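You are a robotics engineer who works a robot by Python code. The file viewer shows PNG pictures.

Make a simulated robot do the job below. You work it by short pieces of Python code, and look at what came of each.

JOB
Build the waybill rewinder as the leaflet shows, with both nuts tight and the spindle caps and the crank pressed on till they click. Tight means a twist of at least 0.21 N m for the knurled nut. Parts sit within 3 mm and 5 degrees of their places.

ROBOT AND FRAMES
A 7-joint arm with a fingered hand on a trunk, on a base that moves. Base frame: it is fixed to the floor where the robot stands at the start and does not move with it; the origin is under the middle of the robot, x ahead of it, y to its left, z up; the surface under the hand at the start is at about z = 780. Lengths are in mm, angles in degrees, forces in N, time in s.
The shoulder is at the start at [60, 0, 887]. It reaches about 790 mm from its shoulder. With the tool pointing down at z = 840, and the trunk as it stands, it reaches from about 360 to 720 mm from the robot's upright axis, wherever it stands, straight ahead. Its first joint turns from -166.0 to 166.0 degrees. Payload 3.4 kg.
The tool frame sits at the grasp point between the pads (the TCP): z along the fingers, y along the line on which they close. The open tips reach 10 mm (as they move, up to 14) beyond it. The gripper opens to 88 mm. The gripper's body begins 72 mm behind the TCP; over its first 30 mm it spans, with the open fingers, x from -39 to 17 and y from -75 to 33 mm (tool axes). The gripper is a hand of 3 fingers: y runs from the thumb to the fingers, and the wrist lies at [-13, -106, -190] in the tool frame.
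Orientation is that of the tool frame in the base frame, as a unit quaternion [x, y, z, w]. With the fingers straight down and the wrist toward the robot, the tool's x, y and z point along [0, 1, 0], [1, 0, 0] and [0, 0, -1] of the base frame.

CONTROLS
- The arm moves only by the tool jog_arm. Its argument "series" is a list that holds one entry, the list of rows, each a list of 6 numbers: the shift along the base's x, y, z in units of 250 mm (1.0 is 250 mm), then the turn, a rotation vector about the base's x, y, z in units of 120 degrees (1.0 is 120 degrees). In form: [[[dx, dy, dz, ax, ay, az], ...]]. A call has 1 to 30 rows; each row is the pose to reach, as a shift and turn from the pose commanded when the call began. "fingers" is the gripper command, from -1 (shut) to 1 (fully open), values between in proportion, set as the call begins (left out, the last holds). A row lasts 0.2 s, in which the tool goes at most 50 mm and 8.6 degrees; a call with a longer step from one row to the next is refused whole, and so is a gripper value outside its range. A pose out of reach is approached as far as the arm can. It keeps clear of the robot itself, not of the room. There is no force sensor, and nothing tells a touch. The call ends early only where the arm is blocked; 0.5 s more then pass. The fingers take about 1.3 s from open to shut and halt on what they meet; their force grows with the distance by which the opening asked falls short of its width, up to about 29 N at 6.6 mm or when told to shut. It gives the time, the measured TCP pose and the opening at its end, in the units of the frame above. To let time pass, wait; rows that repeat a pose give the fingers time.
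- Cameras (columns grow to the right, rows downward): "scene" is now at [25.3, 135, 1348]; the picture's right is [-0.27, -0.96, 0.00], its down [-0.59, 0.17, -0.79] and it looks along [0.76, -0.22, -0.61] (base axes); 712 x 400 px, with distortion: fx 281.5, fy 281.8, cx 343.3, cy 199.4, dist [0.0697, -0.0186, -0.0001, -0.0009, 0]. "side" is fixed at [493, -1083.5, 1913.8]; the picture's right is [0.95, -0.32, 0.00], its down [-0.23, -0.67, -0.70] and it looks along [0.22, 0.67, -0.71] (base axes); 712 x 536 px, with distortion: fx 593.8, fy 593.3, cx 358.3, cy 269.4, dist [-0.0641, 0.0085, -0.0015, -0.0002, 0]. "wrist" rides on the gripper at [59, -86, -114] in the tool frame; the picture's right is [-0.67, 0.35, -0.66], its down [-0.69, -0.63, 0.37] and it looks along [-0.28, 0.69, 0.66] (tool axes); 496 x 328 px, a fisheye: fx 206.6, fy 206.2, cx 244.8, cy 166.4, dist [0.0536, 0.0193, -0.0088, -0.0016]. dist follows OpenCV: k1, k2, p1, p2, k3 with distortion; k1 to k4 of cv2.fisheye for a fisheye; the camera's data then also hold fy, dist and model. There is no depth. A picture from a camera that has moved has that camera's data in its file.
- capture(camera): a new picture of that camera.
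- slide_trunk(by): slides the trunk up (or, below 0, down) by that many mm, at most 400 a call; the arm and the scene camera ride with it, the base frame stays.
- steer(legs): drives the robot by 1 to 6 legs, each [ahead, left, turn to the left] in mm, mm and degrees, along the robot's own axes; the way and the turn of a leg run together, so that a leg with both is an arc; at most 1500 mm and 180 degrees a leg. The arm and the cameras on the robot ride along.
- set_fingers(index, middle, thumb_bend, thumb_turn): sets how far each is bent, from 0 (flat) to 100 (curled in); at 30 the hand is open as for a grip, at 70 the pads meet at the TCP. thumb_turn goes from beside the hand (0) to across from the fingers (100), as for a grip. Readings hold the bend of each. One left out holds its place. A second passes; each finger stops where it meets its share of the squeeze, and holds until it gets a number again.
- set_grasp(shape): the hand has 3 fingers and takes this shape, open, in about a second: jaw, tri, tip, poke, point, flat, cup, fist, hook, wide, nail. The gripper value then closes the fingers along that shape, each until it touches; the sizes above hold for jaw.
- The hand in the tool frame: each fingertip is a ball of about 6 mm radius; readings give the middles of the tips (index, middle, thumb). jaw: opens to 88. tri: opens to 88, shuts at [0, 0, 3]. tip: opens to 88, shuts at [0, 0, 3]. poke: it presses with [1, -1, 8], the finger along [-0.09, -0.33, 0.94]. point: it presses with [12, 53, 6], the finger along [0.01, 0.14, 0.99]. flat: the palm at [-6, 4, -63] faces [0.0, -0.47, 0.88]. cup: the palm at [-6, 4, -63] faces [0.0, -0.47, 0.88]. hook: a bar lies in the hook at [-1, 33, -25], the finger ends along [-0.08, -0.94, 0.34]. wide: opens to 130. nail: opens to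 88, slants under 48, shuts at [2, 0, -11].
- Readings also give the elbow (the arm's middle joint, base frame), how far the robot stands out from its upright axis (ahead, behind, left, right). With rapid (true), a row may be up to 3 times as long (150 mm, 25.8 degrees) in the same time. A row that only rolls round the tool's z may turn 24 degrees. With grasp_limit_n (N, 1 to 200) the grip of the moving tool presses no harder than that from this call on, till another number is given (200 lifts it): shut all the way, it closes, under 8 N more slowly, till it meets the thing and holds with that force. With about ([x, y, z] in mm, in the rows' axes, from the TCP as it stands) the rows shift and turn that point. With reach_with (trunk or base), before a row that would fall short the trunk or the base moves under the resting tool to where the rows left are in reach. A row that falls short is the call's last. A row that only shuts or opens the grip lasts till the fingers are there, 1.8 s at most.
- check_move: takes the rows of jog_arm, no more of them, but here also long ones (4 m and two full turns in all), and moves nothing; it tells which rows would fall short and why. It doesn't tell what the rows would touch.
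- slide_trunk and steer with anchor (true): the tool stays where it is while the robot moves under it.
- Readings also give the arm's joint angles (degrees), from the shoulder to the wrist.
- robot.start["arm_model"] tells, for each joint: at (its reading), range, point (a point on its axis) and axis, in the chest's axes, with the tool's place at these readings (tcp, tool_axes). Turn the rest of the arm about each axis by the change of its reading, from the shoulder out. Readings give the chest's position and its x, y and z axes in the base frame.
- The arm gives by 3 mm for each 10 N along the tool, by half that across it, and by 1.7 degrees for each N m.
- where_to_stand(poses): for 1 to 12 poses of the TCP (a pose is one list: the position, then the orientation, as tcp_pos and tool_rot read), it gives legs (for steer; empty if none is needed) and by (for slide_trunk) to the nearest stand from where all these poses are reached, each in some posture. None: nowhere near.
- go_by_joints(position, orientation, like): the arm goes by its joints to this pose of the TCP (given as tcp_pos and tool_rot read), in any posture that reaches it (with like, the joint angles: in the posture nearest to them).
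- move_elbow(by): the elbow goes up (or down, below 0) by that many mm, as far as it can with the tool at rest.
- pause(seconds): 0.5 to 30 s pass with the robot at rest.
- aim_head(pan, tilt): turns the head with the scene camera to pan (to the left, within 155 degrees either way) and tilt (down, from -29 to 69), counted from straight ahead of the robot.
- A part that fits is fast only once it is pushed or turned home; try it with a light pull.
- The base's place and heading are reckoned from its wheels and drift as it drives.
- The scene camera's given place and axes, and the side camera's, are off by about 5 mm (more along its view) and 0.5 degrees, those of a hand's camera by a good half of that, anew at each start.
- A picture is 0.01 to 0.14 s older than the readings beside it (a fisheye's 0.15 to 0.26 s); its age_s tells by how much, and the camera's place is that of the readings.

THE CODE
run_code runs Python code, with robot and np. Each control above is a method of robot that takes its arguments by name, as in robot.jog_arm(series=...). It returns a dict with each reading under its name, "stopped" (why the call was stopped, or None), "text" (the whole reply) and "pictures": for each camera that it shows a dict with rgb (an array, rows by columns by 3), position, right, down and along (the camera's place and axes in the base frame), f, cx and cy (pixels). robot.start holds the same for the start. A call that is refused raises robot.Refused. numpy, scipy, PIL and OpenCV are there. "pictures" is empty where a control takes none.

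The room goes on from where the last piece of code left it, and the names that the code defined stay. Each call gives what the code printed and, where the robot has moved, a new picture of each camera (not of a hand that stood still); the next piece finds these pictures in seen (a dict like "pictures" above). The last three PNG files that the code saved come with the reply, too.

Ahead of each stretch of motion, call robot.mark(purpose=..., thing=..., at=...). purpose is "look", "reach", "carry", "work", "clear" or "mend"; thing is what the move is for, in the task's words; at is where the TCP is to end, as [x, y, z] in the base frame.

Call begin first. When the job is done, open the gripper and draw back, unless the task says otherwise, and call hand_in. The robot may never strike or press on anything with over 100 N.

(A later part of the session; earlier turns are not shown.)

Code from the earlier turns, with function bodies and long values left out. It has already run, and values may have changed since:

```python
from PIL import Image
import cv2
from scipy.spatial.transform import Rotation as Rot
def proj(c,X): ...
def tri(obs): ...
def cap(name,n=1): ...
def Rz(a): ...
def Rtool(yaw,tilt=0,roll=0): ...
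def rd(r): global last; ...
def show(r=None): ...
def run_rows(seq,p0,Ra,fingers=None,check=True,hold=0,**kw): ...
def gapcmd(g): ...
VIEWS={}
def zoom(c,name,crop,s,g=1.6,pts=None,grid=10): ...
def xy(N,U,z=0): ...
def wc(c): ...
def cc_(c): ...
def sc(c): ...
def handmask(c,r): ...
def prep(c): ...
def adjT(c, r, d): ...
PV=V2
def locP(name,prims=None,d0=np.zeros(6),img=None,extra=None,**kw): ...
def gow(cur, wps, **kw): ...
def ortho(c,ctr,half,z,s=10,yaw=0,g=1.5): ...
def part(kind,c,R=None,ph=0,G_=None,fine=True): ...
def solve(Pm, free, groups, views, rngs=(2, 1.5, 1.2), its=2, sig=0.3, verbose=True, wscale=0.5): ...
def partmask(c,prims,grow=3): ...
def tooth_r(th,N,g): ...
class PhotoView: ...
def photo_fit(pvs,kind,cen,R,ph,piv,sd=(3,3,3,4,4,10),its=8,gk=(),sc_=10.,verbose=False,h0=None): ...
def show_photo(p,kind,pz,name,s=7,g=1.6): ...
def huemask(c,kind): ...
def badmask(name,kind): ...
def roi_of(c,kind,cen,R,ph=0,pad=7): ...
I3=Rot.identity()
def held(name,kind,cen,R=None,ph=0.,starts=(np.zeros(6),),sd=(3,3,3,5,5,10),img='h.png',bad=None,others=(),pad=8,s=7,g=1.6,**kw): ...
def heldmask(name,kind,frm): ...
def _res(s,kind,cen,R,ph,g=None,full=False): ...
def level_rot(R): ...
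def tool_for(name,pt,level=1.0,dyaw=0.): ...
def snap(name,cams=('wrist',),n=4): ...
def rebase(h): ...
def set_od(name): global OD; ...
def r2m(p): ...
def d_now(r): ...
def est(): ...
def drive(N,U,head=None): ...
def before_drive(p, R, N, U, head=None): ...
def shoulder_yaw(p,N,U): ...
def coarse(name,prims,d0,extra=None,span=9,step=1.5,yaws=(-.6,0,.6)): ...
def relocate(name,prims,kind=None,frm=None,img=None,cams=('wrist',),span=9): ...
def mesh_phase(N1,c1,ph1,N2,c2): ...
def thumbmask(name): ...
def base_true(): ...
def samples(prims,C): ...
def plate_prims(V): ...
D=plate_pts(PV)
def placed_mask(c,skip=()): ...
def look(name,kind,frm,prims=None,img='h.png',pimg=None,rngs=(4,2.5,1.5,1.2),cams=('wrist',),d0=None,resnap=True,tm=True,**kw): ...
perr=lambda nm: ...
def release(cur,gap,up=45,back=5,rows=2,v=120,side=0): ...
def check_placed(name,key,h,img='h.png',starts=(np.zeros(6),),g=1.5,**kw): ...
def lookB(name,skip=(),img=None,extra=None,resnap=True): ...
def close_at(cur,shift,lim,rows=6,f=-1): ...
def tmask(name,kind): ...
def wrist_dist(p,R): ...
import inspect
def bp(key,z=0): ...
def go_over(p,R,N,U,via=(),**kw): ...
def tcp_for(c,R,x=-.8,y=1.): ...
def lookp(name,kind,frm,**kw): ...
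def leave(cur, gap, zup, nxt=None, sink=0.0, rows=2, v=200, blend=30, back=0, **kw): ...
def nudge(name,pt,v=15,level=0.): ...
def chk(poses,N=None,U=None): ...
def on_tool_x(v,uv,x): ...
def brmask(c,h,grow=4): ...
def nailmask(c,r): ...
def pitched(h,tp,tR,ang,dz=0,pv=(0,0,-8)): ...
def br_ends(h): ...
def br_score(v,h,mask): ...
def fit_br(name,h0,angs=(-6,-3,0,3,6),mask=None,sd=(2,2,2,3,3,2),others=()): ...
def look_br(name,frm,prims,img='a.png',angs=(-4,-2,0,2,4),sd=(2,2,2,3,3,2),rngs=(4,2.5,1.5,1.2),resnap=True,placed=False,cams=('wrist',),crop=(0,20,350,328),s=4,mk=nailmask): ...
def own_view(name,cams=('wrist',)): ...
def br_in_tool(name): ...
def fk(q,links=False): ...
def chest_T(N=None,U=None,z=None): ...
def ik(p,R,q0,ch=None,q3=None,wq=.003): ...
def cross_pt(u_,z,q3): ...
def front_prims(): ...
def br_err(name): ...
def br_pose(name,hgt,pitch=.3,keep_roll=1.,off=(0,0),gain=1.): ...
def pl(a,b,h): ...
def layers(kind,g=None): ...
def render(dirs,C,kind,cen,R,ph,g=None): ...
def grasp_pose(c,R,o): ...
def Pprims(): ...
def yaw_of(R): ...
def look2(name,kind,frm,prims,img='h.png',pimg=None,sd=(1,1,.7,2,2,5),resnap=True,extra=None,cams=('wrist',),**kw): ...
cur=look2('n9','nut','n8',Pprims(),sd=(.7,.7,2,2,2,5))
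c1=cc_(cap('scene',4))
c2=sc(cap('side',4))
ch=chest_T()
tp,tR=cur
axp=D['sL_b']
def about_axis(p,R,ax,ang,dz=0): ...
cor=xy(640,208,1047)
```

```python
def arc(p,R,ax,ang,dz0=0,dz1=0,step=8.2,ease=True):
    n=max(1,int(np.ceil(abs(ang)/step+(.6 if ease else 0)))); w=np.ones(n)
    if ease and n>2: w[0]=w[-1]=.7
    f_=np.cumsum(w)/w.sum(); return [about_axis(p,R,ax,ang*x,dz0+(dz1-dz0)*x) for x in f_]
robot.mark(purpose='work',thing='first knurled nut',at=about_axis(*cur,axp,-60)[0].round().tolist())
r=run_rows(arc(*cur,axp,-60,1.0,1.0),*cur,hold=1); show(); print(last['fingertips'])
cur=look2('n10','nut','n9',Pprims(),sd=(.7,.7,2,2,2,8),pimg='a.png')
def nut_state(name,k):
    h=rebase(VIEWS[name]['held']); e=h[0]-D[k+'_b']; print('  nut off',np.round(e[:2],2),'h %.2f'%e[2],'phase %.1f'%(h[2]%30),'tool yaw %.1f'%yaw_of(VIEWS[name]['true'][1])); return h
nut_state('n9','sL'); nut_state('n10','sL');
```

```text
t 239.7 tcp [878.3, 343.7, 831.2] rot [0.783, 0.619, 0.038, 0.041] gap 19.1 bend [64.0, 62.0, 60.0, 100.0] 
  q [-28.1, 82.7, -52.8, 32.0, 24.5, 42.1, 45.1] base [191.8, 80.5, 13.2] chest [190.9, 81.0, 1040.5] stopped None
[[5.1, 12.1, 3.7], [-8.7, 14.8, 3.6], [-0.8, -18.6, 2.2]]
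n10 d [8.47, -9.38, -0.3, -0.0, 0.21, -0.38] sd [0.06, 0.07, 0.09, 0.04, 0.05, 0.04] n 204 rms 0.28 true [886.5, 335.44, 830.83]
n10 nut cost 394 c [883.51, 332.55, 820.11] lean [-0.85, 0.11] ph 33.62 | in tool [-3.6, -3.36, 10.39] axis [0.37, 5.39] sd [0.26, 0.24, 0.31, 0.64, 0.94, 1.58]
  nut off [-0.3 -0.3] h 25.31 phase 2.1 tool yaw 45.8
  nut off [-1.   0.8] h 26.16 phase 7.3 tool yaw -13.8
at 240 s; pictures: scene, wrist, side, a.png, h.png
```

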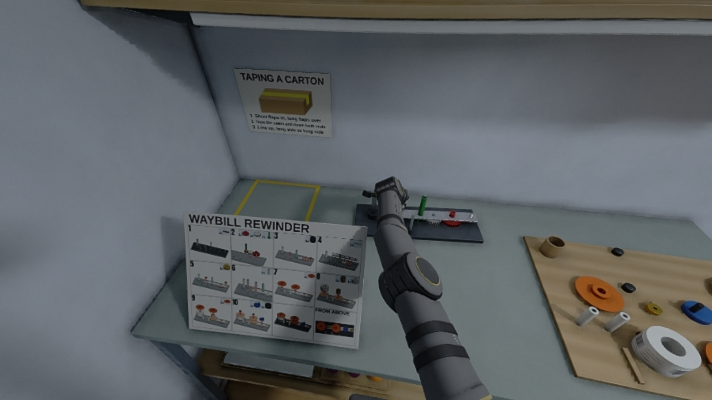

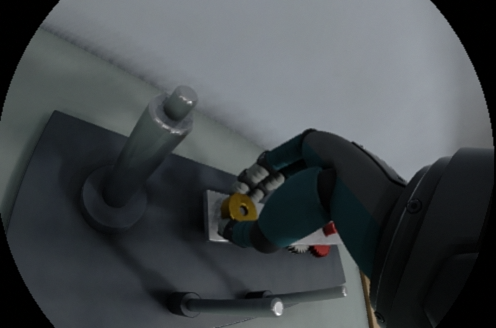

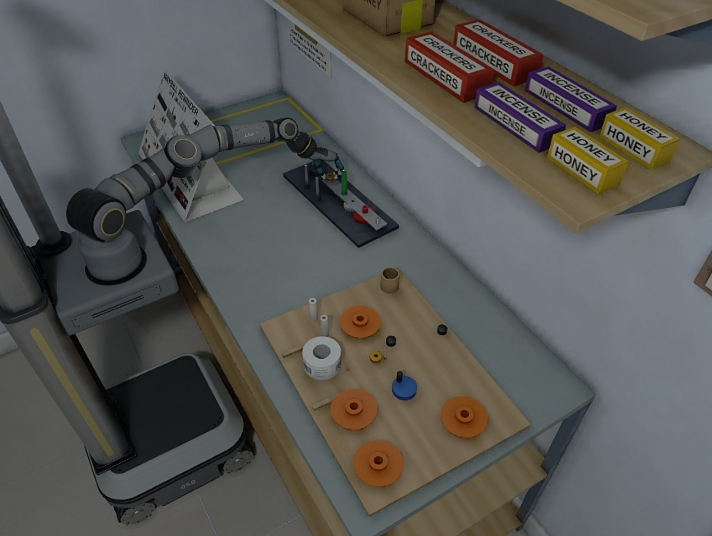

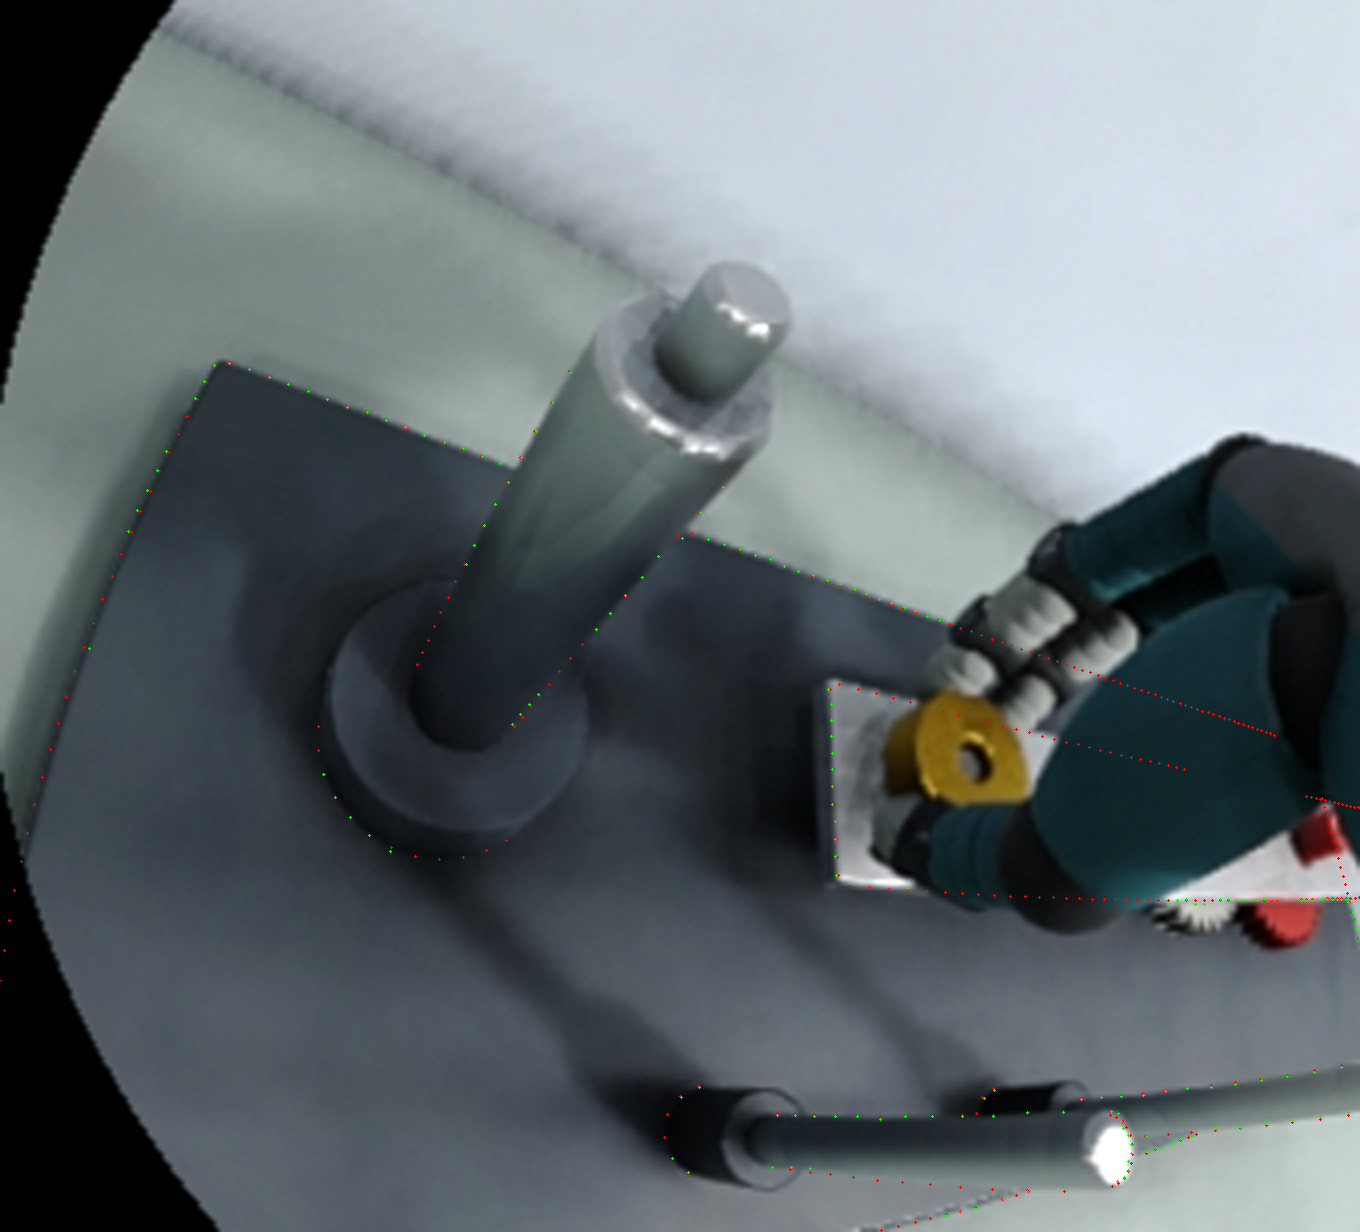

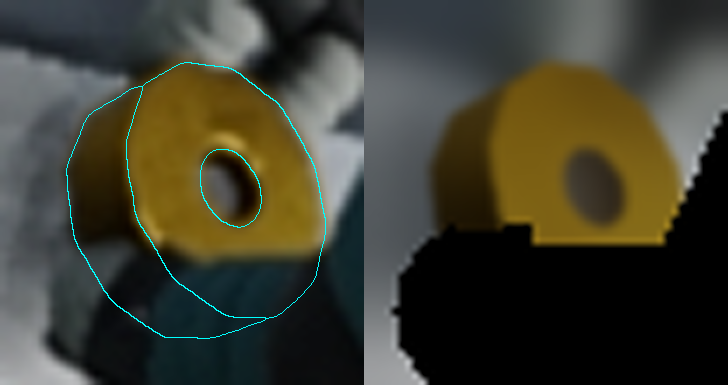

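```python
def nut_pose(k,hn,yaw,tau=8,o=(-2,-1,3),mid=9.8): R=Rtool(yaw,tau); return D[k+'_b']+[0,0,hn+mid]-R.apply(o),R
def nut_rows(k,hn0,hn1,y0,y1,cur,tau=8,step=8.2):
    # arc about the stud from the present pose, blending into the ideal grasp pose
    n=max(2,int(np.ceil(abs(y1-y0)/step+.6))); w=np.ones(n); w[0]=w[-1]=.7; f_=np.cumsum(w)/w.sum(); p0,R0_=nut_pose(k,hn0,y0,tau); dp=cur[0]-p0; dr=(cur[1]*R0_.inv()).as_rotvec(); out=[]
    for x in f_:
        p,R=nut_pose(k,hn0+(hn1-hn0)*x,y0+(y1-y0)*x,tau); g=max(0,1-2.5*x); out.append((p+dp*g,Rot.from_rotvec(dr*g)*R))
    return out
def nut_look(name,k,hn,phs=(0,10,20),img='h.png',lean=.3):
    snap(name); v=VIEWS[name]; d0=d_now(v['r']); c=adjT(wc(v['wrist']),v['r'],d0); cen=D[k+'_b']+[0,0,hn]; ex=partmask(c,part('nut',cen),5)|placed_mask(c)
    cur=locP(name,Pprims(),d0,extra=ex,rngs=(4,2.5,1.5,1.2),prior=np.array([3,3,1.5,.12,.12,.3])); set_od(name)
    pv=[PhotoView(v['cam'],roi_of(v['cam'],'nut',cen,I3,0,8),tmask(name,'nut'))]
    rs=[photo_fit(pv,'nut',cen,I3,p_,cen,sd=(.25,.25,3,lean,lean,12),its=6) for p_ in phs]; b_=min(rs,key=lambda r:r[1]); cc,R2,p_,_=b_[0]
    if img: show_photo(pv[0],'nut',b_[0],img,7,1.6)
    v['held']=(cc,R2,p_); e=cc-D[k+'_b']; tp,tR=cur
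    print('  NUT off',np.round(e[:2],2),'h %.2f'%e[2],'phase %.1f'%(p_%30),'costs',[(round(r[0][2]%30,1),round(r[1])) for r in rs],'| tool yaw %.1f'%yaw_of(tR),'axis in tool',np.round(tR.inv().apply(D[k+'_b']+[0,0,e[2]+9.8]-tp),1)); return cur,e[2],p_%30
def wind_back(k,hn,y1,cur,gap=35):
    cur2=(cur[0],cur[1]); r=run_rows([cur2]+nut_rows(k,hn,hn,yaw_of(cur[1]),y1,cur2),*cur,fingers=gapcmd(gap),hold=1); show(); return r
print([round(wrist_dist(*nut_pose('sL',25,y)),1) for y in(52,50,48,-17,-19,-21)])
cur_c=(cur[0]-[0,0,1.5],cur[1])   # the commanded pose still lies a little under the true one
wind_back('sL',25.2,49,cur_c)
cur,hn,phn=nut_look('n11','sL',25.2)
```

```text
[np.float64(573.0), np.float64(569.9), np.float64(566.9), np.float64(569.2), np.float64(572.2), np.float64(575.4)]
t 243.1 tcp [877.2, 340.7, 831.7] rot [0.346, 0.936, 0.065, 0.022] gap 34.7 bend [53.0, 54.0, 53.0, 100.0] 
  q [3.0, 76.9, 12.2, 31.2, 25.2, 38.8, -55.0] base [191.8, 80.5, 13.2] chest [192.7, 81.8, 1040.2] stopped None
n11 d [8.42, -7.46, 0.22, 0.02, -0.08, -0.82] sd [0.05, 0.07, 0.09, 0.04, 0.04, 0.04] n 228 rms 0.22 true [884.49, 332.1, 832.1]
  NUT off [-0.1 -0.2] h 24.49 phase 8.3 costs [(np.float64(7.9), 355), (np.float64(8.3), 355), (np.float64(21.3), 363)] | tool yaw 48.5 axis in tool [-0.3 -0.8  3.8]
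at 243 s; pictures: scene, wrist, side, h.png
```

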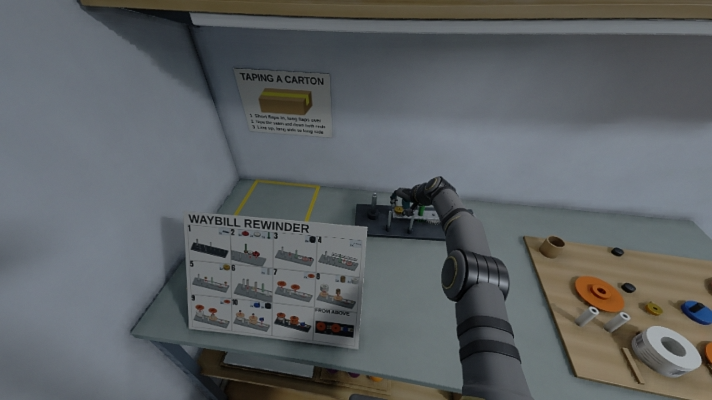

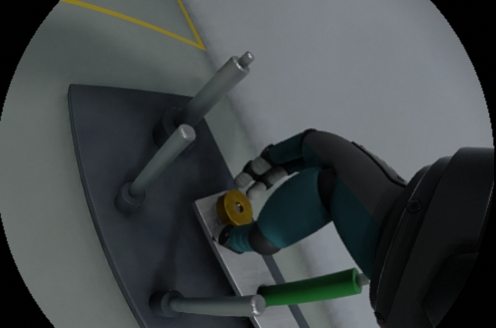

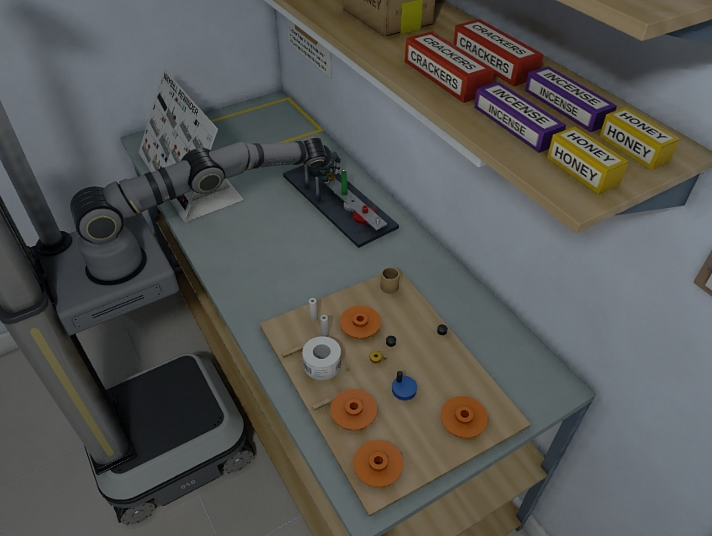

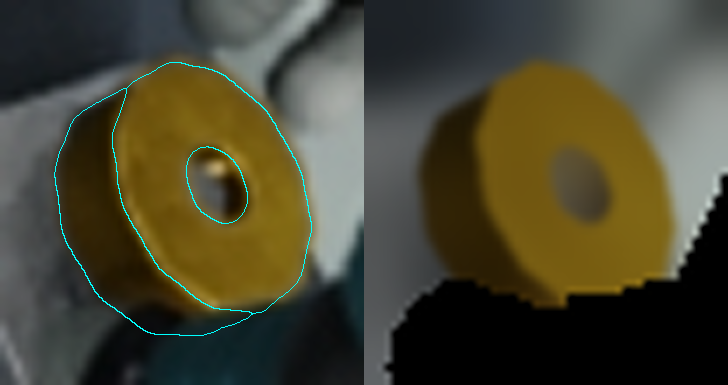

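```python
def stroke(k,hn,y1,cur,lim=12,drop=.6,wait=2,step=8.2):
    y0=yaw_of(cur[1]); g=nut_pose(k,hn,y0)
    r=run_rows([g]*wait+nut_rows(k,hn,hn-drop,y0,y1,g,step=step),*cur,fingers=-1,grasp_limit_n=lim); show(); print(last['fingertips']); return nut_pose(k,hn-drop,y1)
cc=stroke('sL',hn,-17,cur); snap('n12'); 
wind_back('sL',hn-.6,49,cc)
cur,hn,phn=nut_look('n13','sL',hn-.6)
```

```text
t 246.0 tcp [878.2, 344.1, 830.7] rot [0.798, 0.598, 0.044, 0.059] gap 20.9 bend [63.0, 61.0, 59.0, 100.0] 
  q [-30.0, 83.4, -55.2, 33.0, 22.4, 42.6, 50.9] base [191.8, 80.5, 13.2] chest [192.9, 82.3, 1040.2] stopped None
[[6.0, 14.2, 3.1], [-9.7, 16.5, 2.9], [1.4, -18.4, 2.2]]
t 249.3 tcp [874.2, 342.6, 830.5] rot [0.34, 0.938, 0.066, 0.026] gap 35.4 bend [55.0, 54.0, 53.0, 100.0] 
  q [2.6, 76.3, 11.0, 32.5, 27.4, 38.3, -56.8] base [191.8, 80.5, 13.2] chest [192.7, 81.8, 1040.0] stopped None
n13 d [8.46, -8.34, -0.48, 0.08, -0.05, -1.47] sd [0.05, 0.06, 0.08, 0.04, 0.04, 0.04] n 228 rms 0.21 true [883.17, 333.71, 830.1]
  NUT off [-0.1 -0.1] h 24.47 phase 15.0 costs [(np.float64(1.9), 316), (np.float64(15.0), 309), (np.float64(16.3), 309)] | tool yaw 48.7 axis in tool [-2.3 -0.8  1.8]
at 249 s; pictures: scene, wrist, side, h.png
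```

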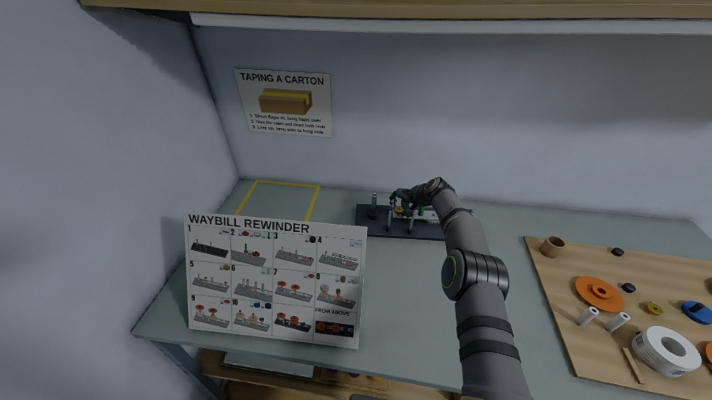

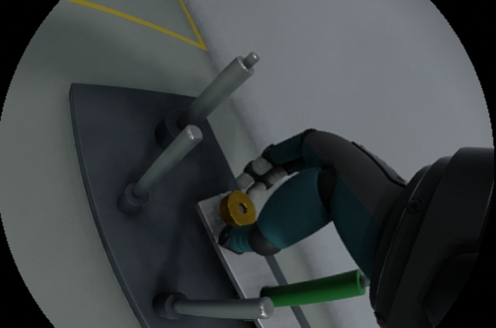

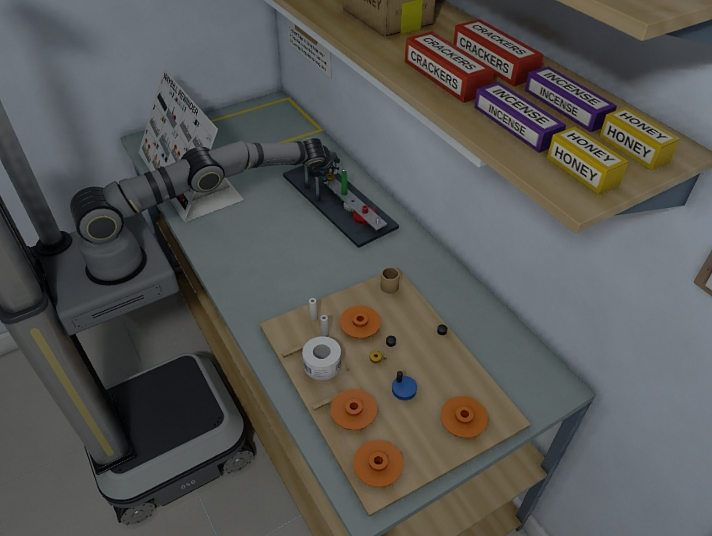

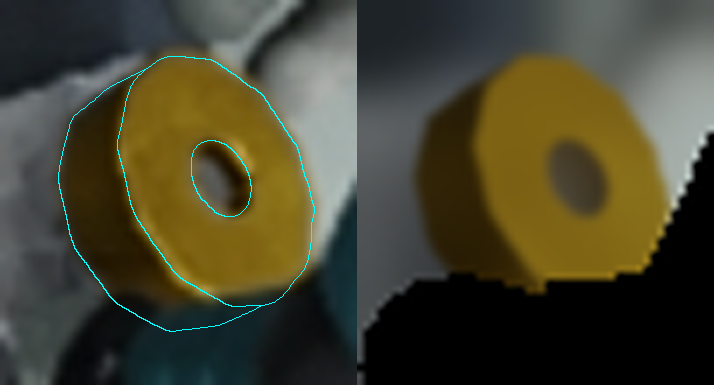

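```python
def plate_side(c,mask=None):
    c=prep(c); Pm={'x':0.,'y':0.,'w':0.}
    def pr(Pm):
        V=dict(PV); V['x']+=Pm['x']; V['y']+=Pm['y']; V['yaw']+=Pm['w']; return [p for p in plate_prims(V) if p['k']=='edge']
    V_=[dict(name='s',cam=lambda Pm:c,keys=[],mask=mask,groups=['p'])]
    Pm,sd=solve(Pm,{'x':(0,5),'y':(0,5),'w':(0,2)},{'p':(pr,['x','y','w'])},V_,rngs=(2.5,1.5,1.2),verbose=False); return {k:round(float(x),2) for k,x in Pm.items()},V_[0]['n'],round(V_[0]['rms'],2)
for nm in ('b6','b7','b8','b17'): print(nm,plate_side(sc(VIEWS[nm]['side'])))
cs=cap('side',8); print('now',plate_side(sc(cs)))
a_=zoom(sc(VIEWS['b8']['side']),None,(275,150,405,250),6,1.8); b_=zoom(sc(cs),None,(275,150,405,250),6,1.8); Image.fromarray(np.vstack([a_,b_])).save('a.png')
ims=[]
for nm in ('n9','n10','n11','n12','n13'):
    v=VIEWS[nm]
    if 'cam' not in v:
        d0=d_now(v['r']); c=adjT(wc(v['wrist']),v['r'],d0); locP(nm,Pprims(),d0,extra=partmask(c,part('nut',D['sL_b']+[0,0,24.5]),5)|placed_mask(c),prior=np.array([3,3,1.5,.12,.12,.3]))
    ims.append(ortho(v['cam'],D['sL_b'],20,793.9+24.7+15,s=9,yaw=17,g=1.7))
Image.fromarray(np.vstack([np.hstack(ims[:3]),np.hstack(ims[3:]+[ims[0]*0])])).save('b.png')
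```

```text
b6 ({'x': 0.57, 'y': -0.1, 'w': 0.01}, 251, np.float64(0.06))
b7 ({'x': 0.56, 'y': -0.12, 'w': 0.01}, 261, np.float64(0.06))
b8 ({'x': 0.57, 'y': -0.1, 'w': 0.02}, 262, np.float64(0.06))
b17 ({'x': 0.57, 'y': -0.14, 'w': 0.01}, 266, np.float64(0.06))
now ({'x': 0.58, 'y': -0.23, 'w': 0.01}, 251, np.float64(0.07))
n12 d [8.63, -8.84, -0.12, -0.17, 0.13, -0.44] sd [0.06, 0.07, 0.08, 0.04, 0.05, 0.04] n 193 rms 0.29 true [885.3, 334.56, 829.98]
at 249 s; pictures: a.png, b.png
```

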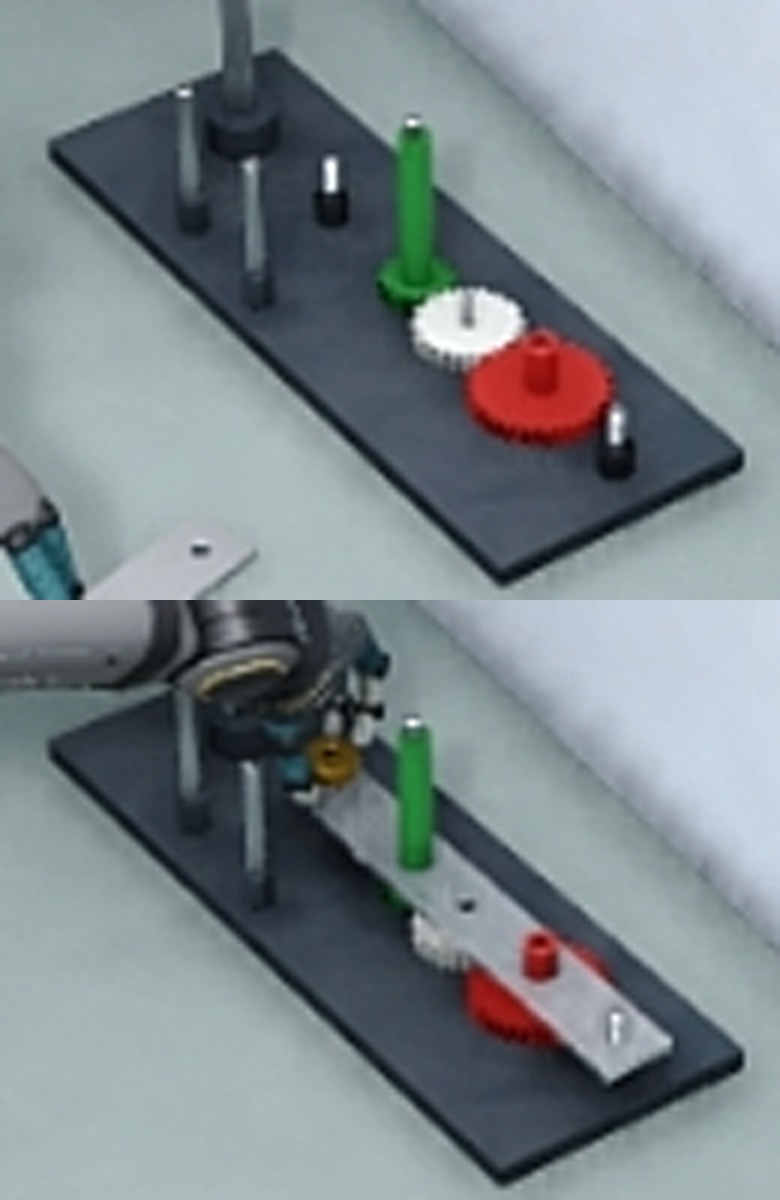

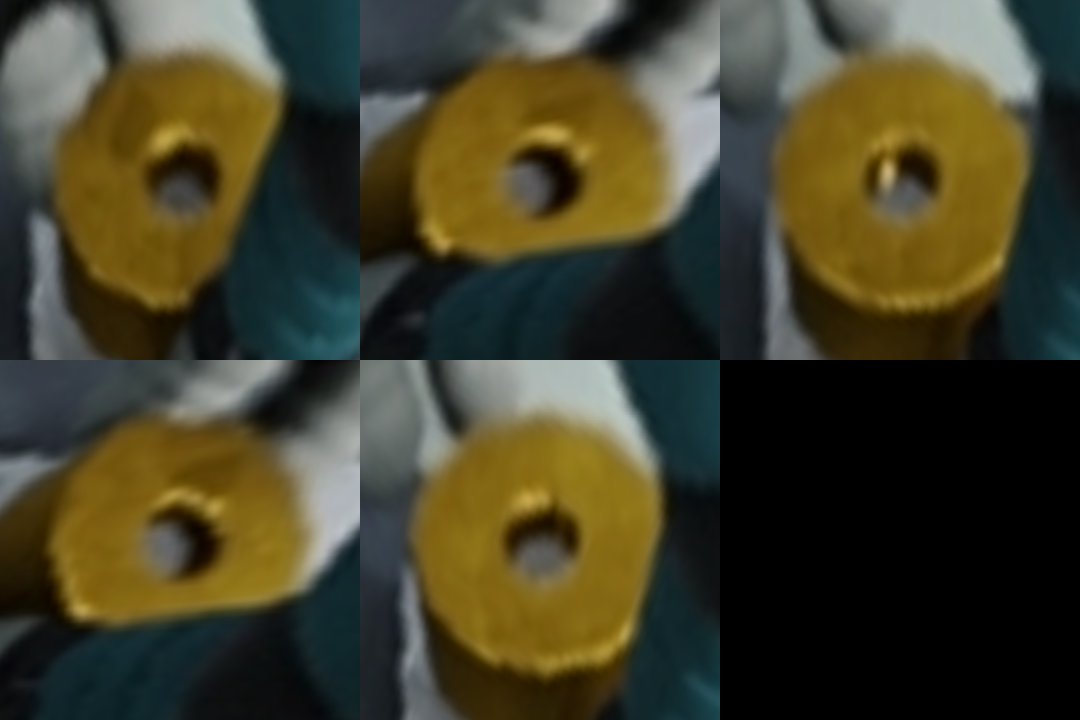

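```python
def nut_h(name,k,hn,phs=(0,10,20),off=(0,0)):
    v=VIEWS[name]; cen=D[k+'_b']+[off[0],off[1],hn]; pv=[PhotoView(v['cam'],roi_of(v['cam'],'nut',cen,I3,0,8),tmask(name,'nut'))]
    rs=[photo_fit(pv,'nut',cen,I3,p_,cen,sd=(.01,.01,3,.01,.01,12),its=8) for p_ in phs]; b_=min(rs,key=lambda r:r[1]); return round(b_[0][0][2]-793.94,2),round(b_[0][2]%30,1),round(b_[1])
for nm in ('n8','n9','n10','n11','n12','n13'): print(nm,nut_h(nm,'sL',25),np.round(VIEWS[nm]['true'][0],1))
```

```text
n8 (np.float64(24.67), np.float64(5.8), 370) [883.6 334.4 832. ]
n9 (np.float64(24.82), np.float64(5.0), 340) [883.7 334.7 830.8]
n10 (np.float64(24.98), np.float64(9.3), 396) [886.5 335.4 830.8]
n11 (np.float64(24.43), np.float64(8.9), 358) [884.5 332.1 832.1]
n12 (np.float64(24.56), np.float64(17.6), 368) [885.3 334.6 830. ]
n13 (np.float64(24.31), np.float64(13.1), 314) [883.2 333.7 830.1]
at 249 s; pictures: none, as the robot has not moved
```

```python
hn=24.4; Rk=Rtool(17,10); PK=np.array([1,-1,8.])
def poke_pose(k,ztop,ang,rad,Rk): return D[k+'_b']+[rad*np.cos(np.radians(ang)),rad*np.sin(np.radians(ang)),ztop]-Rk.apply(PK),Rk
pk=poke_pose('sL',hn+15+14,197,10.4,Rk); print(wrist_dist(*poke_pose('sL',hn+15,17,10.4,Rk)))
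gow(cur,[(cur[0]+[0,0,20],None),(pk[0],Rk)],v=100,blend=8)
r=rd(robot.set_grasp(shape='poke')); show(); print(last['fingertips'])
cur,hn_,phn=nut_look('n14','sL',hn); v=VIEWS['n14']
zoom(v['cam'],'a.png',(180,150,330,280),8,1.8,[(proj(v['cam'],cur[0]+cur[1].apply(np.array(last['fingertips']))),(0,255,0))]); print(nut_h('n14','sL',hn))
```

```text
544.343584139356
rows 7 t 251.2 tcp [864.6, 336.2, 856.6] moved-asked [-0.9 -0.3  0.8] gap 35.4 q [-15.6, 58.3, -14.9, 63.0, 28.8, 13.9, -16.7]
t 252.8 tcp [864.5, 336.7, 856.8] rot [0.584, 0.807, 0.07, 0.051] gap 0.0 bend [67.0, 91.0, 100.0, 89.0] 
  q [-15.8, 58.3, -15.1, 62.8, 28.8, 14.1, -16.5] base [191.8, 80.5, 13.2] chest [192.6, 81.9, 1040.0] stopped None
[[1.0, 4.9, 3.7], [-8.2, -2.0, -36.4], [10.8, 1.9, -31.4]]
n14 d [8.1, -9.18, -1.15, -0.03, 0.04, -0.59] sd [0.07, 0.05, 0.1, 0.04, 0.04, 0.04] n 339 rms 0.16 true [874.35, 327.69, 855.91]
  NUT off [-0.1 -0.1] h 24.45 phase 17.8 costs [(np.float64(25.6), 508), (np.float64(14.6), 497), (np.float64(17.8), 496)] | tool yaw 17.6 axis in tool [ 0.7  6.  29.2]
(np.float64(24.22), np.float64(17.1), 498)
at 253 s; pictures: scene, wrist, side, h.png, a.png
```

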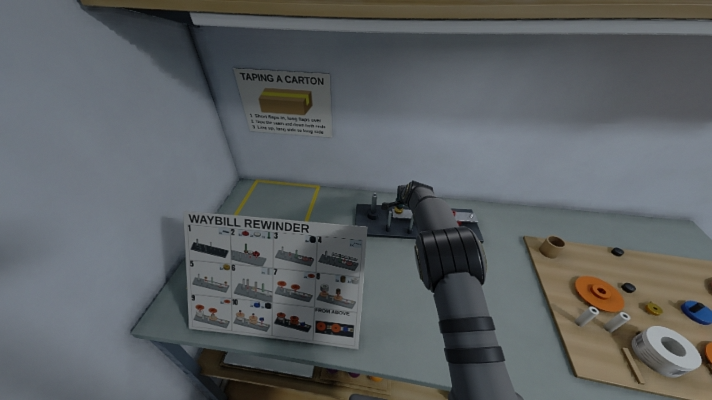

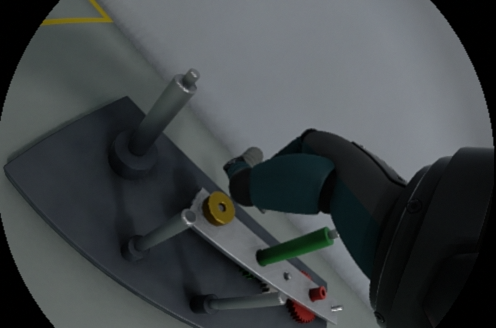

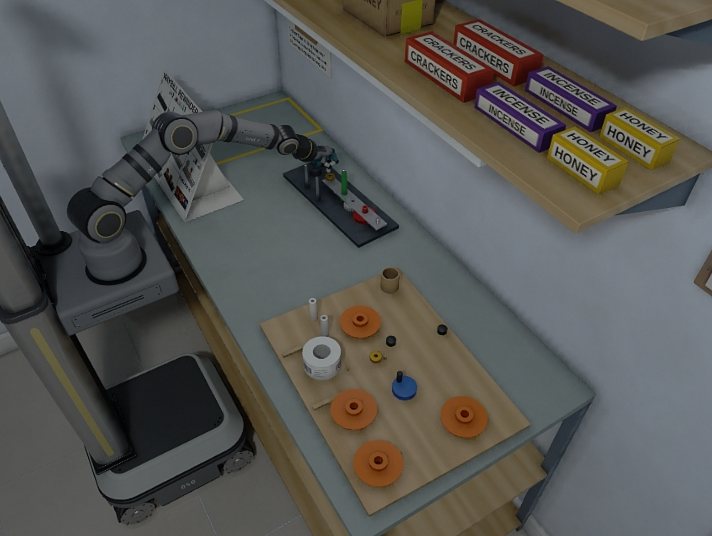

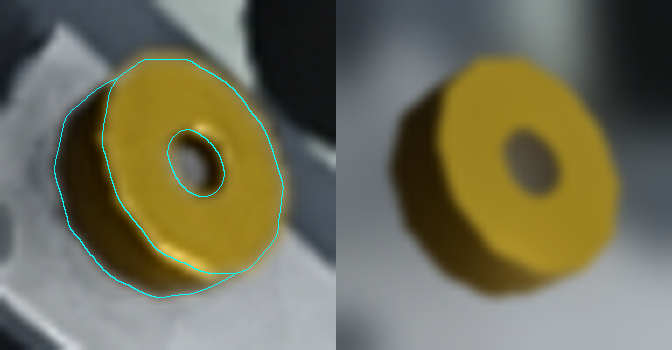

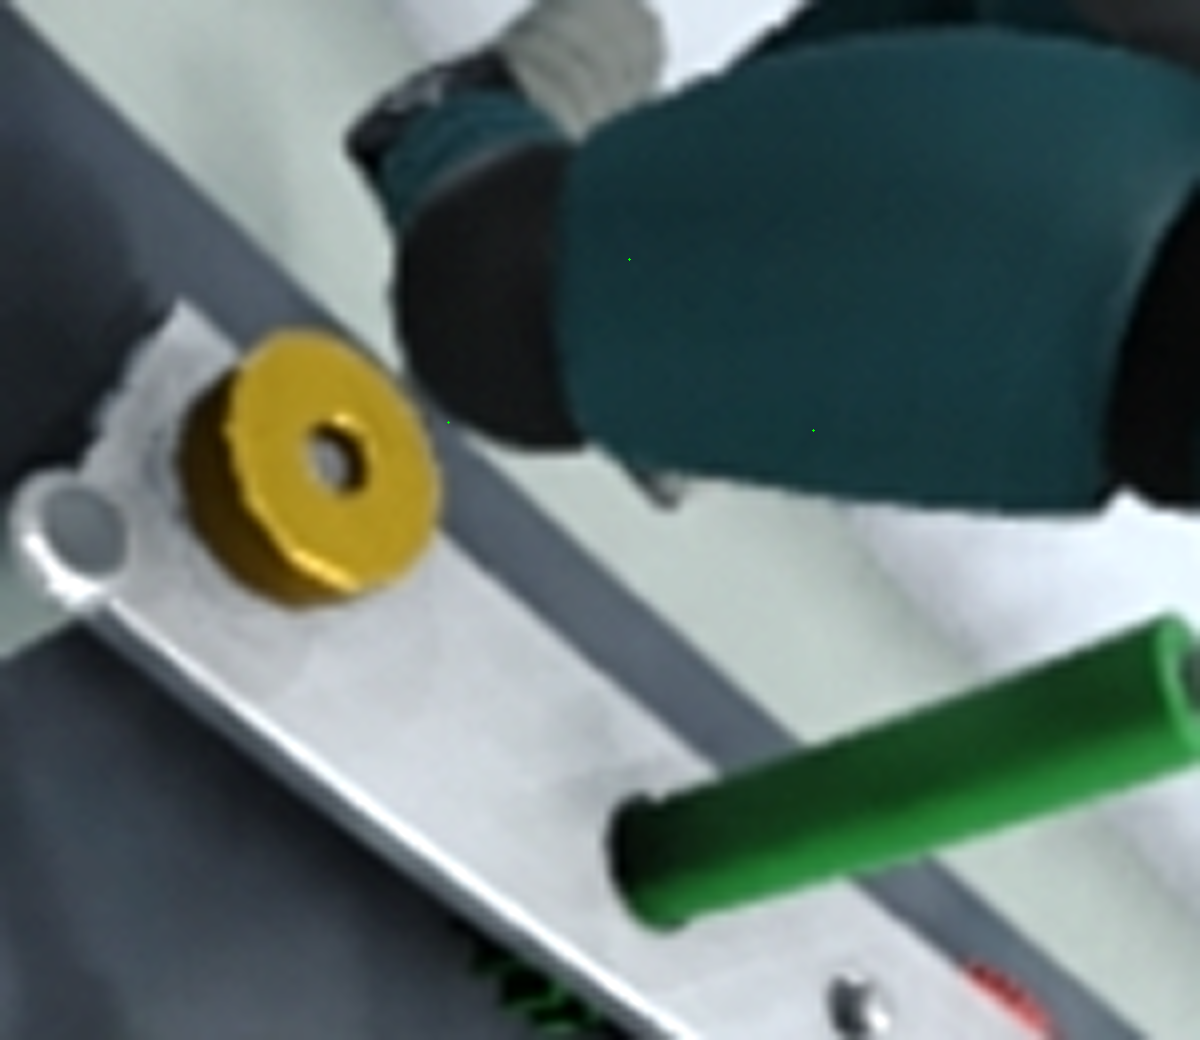

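```python
def poke_pose(k,zc,ang,rad,Rk,TIP): return D[k+'_b']+[rad*np.cos(np.radians(ang)),rad*np.sin(np.radians(ang)),zc]-Rk.apply(TIP),Rk
TIP=np.array([1.2,3.5,3.2])
pk=poke_pose('sL',hn+15+6+2.5,197,10.4,Rk,TIP)
gow(cur,[pk],v=50,hold=1); print(last['fingertips'],last['bend'])
def pokemask(c,r):
    m=handmask(c,r); cv2.fillPoly(m,[np.int32([(220,166),(240,145),(268,140),(330,150),(335,218),(262,216),(232,208),(224,190)])],1); return m
snap('n15'); v=VIEWS['n15']; d0=d_now(v['r']); c=adjT(wc(v['wrist']),v['r'],d0)
cur=locP('n15',Pprims(),d0,extra=partmask(c,part('nut',D['sL_b']+[0,0,hn]),5)|placed_mask(c)|pokemask(wc(v['wrist']),v['r']),prior=np.array([3,3,1.5,.12,.12,.3])); set_od('n15')
tipw=cur[0]+cur[1].apply(last['fingertips'][0]); print(tipw-D['sL_b'])
zoom(v['cam'],'a.png',(180,150,330,280),7,1.8,[(proj(v['cam'],tipw[None]),(0,255,0))])
c=sc(cap('side',6)); zoom(c,'b.png',(305,150,355,200),18,2.0,[(proj(c,tipw[None]),(0,255,0))]);
```

```text
rows 2 t 253.7 tcp [862.6, 335.1, 843.5] moved-asked [ 1.4 -0.3 -1.8] gap 0.0 q [-15.8, 58.7, -14.6, 64.5, 29.0, 12.0, -16.6]
[[2.0, -0.2, 2.1], [-7.8, -3.1, -39.9], [5.0, -2.5, -33.8]] [71.0, 93.0, 100.0, 100.0]
n15 d [8.25, -8.23, -0.01, -0.03, 0.06, -0.59] sd [0.06, 0.05, 0.09, 0.03, 0.04, 0.03] n 318 rms 0.18 true [870.65, 326.78, 845.43]
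[-14.3  -3.   49.4]
at 254 s; pictures: scene, wrist, side, a.png, b.png
```

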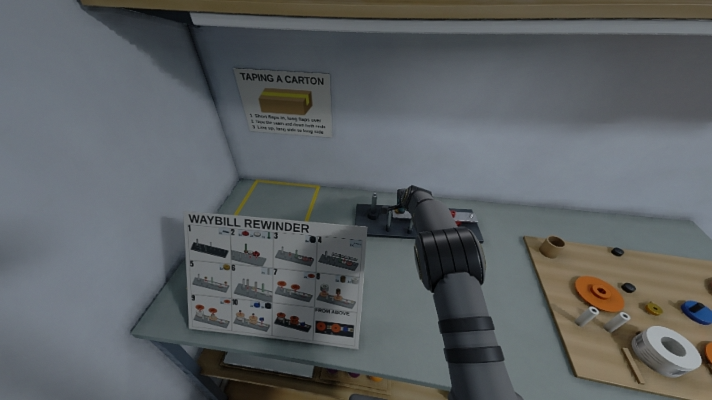

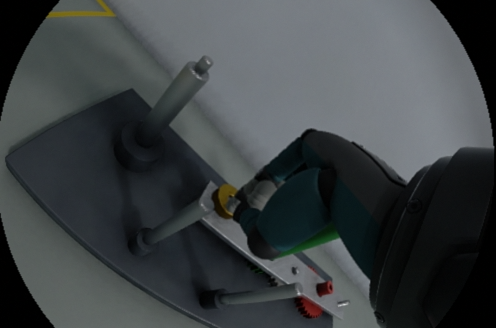

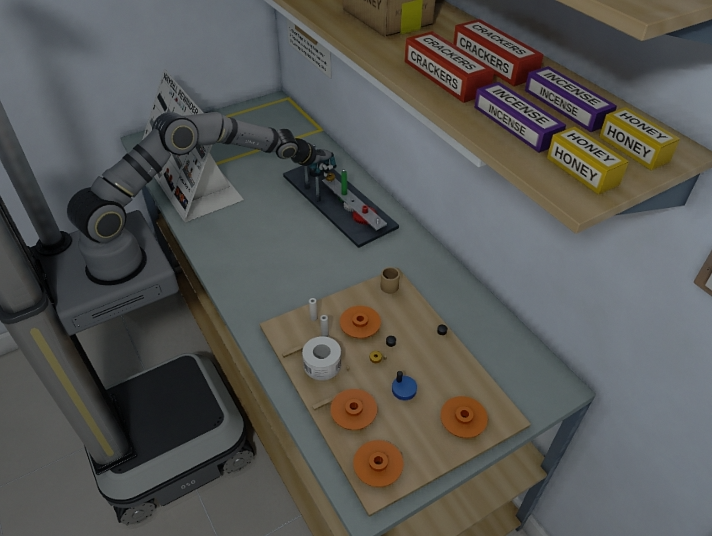

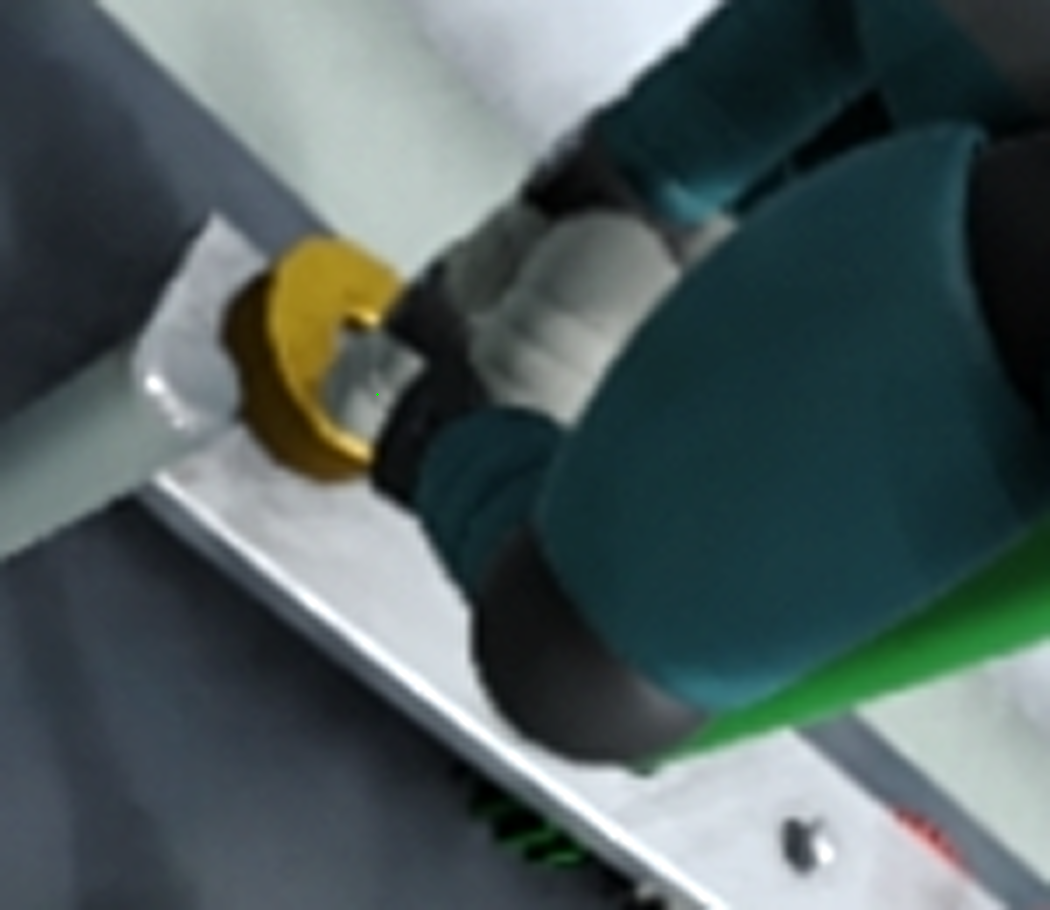

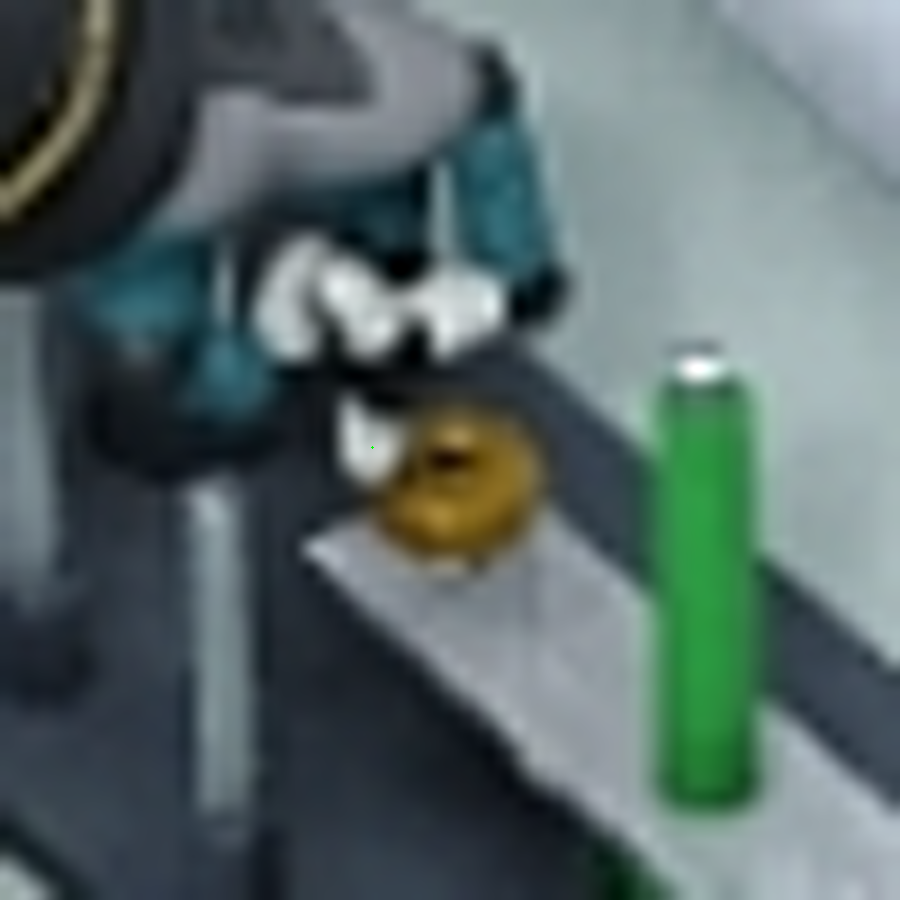

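```python
TIP=np.array([1.7,.3,2.3]); Rk=cur[1]
def orbit(k,z0,a0,turns,Rk,pitch=1.5,rad=10.6,n=12): return [poke_pose(k,z0-pitch*i/n,a0-360*i/n,rad,Rk,TIP) for i in range(1,int(round(turns*n))+1)]
z0=hn+15+6-4
seq=[poke_pose('sL',z0+6.5,197,10.2,Rk,TIP),poke_pose('sL',z0+2.5,197,10.2,Rk,TIP),poke_pose('sL',z0,197,10.2,Rk,TIP),poke_pose('sL',z0,197,10.2,Rk,TIP)]+orbit('sL',z0,197,25/12,Rk)
r=run_rows(seq,*cur); show(); print(last['fingertips']); cmd=seq[-1]
def pokemask(c,r):
    m=handmask(c,r); cv2.fillPoly(m,[np.int32([(224,210),(233,192),(255,170),(290,150),(330,200),(300,250),(262,264),(243,245),(231,222)])],1); return m
def poke_look(name,k,hn):
    snap(name); v=VIEWS[name]; d0=d_now(v['r']); c=adjT(wc(v['wrist']),v['r'],d0); cen=D[k+'_b']+[0,0,hn]; pm=pokemask(wc(v['wrist']),v['r'])
    cur=locP(name,Pprims(),d0,extra=partmask(c,part('nut',cen),5)|placed_mask(c)|pm,prior=np.array([3,3,1.5,.12,.12,.3])); set_od(name)
    tipw=cur[0]+cur[1].apply(last['fingertips'][0]); print('  tip',np.round(tipw-D[k+'_b'],1))
    bad=pm&(1-cv2.erode(huemask(v['wrist'],'nut').astype(np.uint8),np.ones((3,3),np.uint8)))
    pv=[PhotoView(v['cam'],roi_of(v['cam'],'nut',cen,I3,0,8),bad)]
    rs=[photo_fit(pv,'nut',cen+[0,0,dz],I3,p_,cen,sd=(.01,.01,3,.01,.01,12),its=6) for p_ in (0,15) for dz in(-1.5,0,1.5)]; b_=min(rs,key=lambda r:r[1]); show_photo(pv[0],'nut',b_[0],'h.png',8,1.6)
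    print('  NUT h %.2f phase %.1f'%(b_[0][0][2]-793.94,b_[0][2]%30),[(round(r[0][0][2]-793.94,1),round(r[1])) for r in rs]); return cur,b_[0][0][2]-793.94
cur,hn2=poke_look('n16','sL',hn-3)
```

```text
t 260.0 tcp [867.2, 338.1, 840.3] rot [0.59, 0.802, 0.074, 0.056] gap 0.0 bend [68.0, 93.0, 100.0, 100.0] 
  q [-16.6, 61.1, -15.9, 61.8, 28.8, 11.8, -15.0] base [191.8, 80.4, 13.2] chest [191.1, 80.7, 1039.6] stopped None
[[0.8, 3.8, 3.7], [-7.8, -3.1, -39.9], [5.0, -2.5, -33.8]]
n16 d [9.07, -8.48, -0.05, 0.09, -0.02, -0.5] sd [0.06, 0.05, 0.09, 0.03, 0.05, 0.04] n 307 rms 0.17 true [876.29, 329.28, 839.35]
  tip [-4.2 -0.5 42.5]
  NUT h 23.67 phase 8.4 [(np.float64(23.5), 426), (np.float64(23.6), 431), (np.float64(23.7), 423), (np.float64(23.6), 424), (np.float64(23.8), 426), (np.float64(23.6), 425)]
at 260 s; pictures: scene, wrist, side, h.png
```

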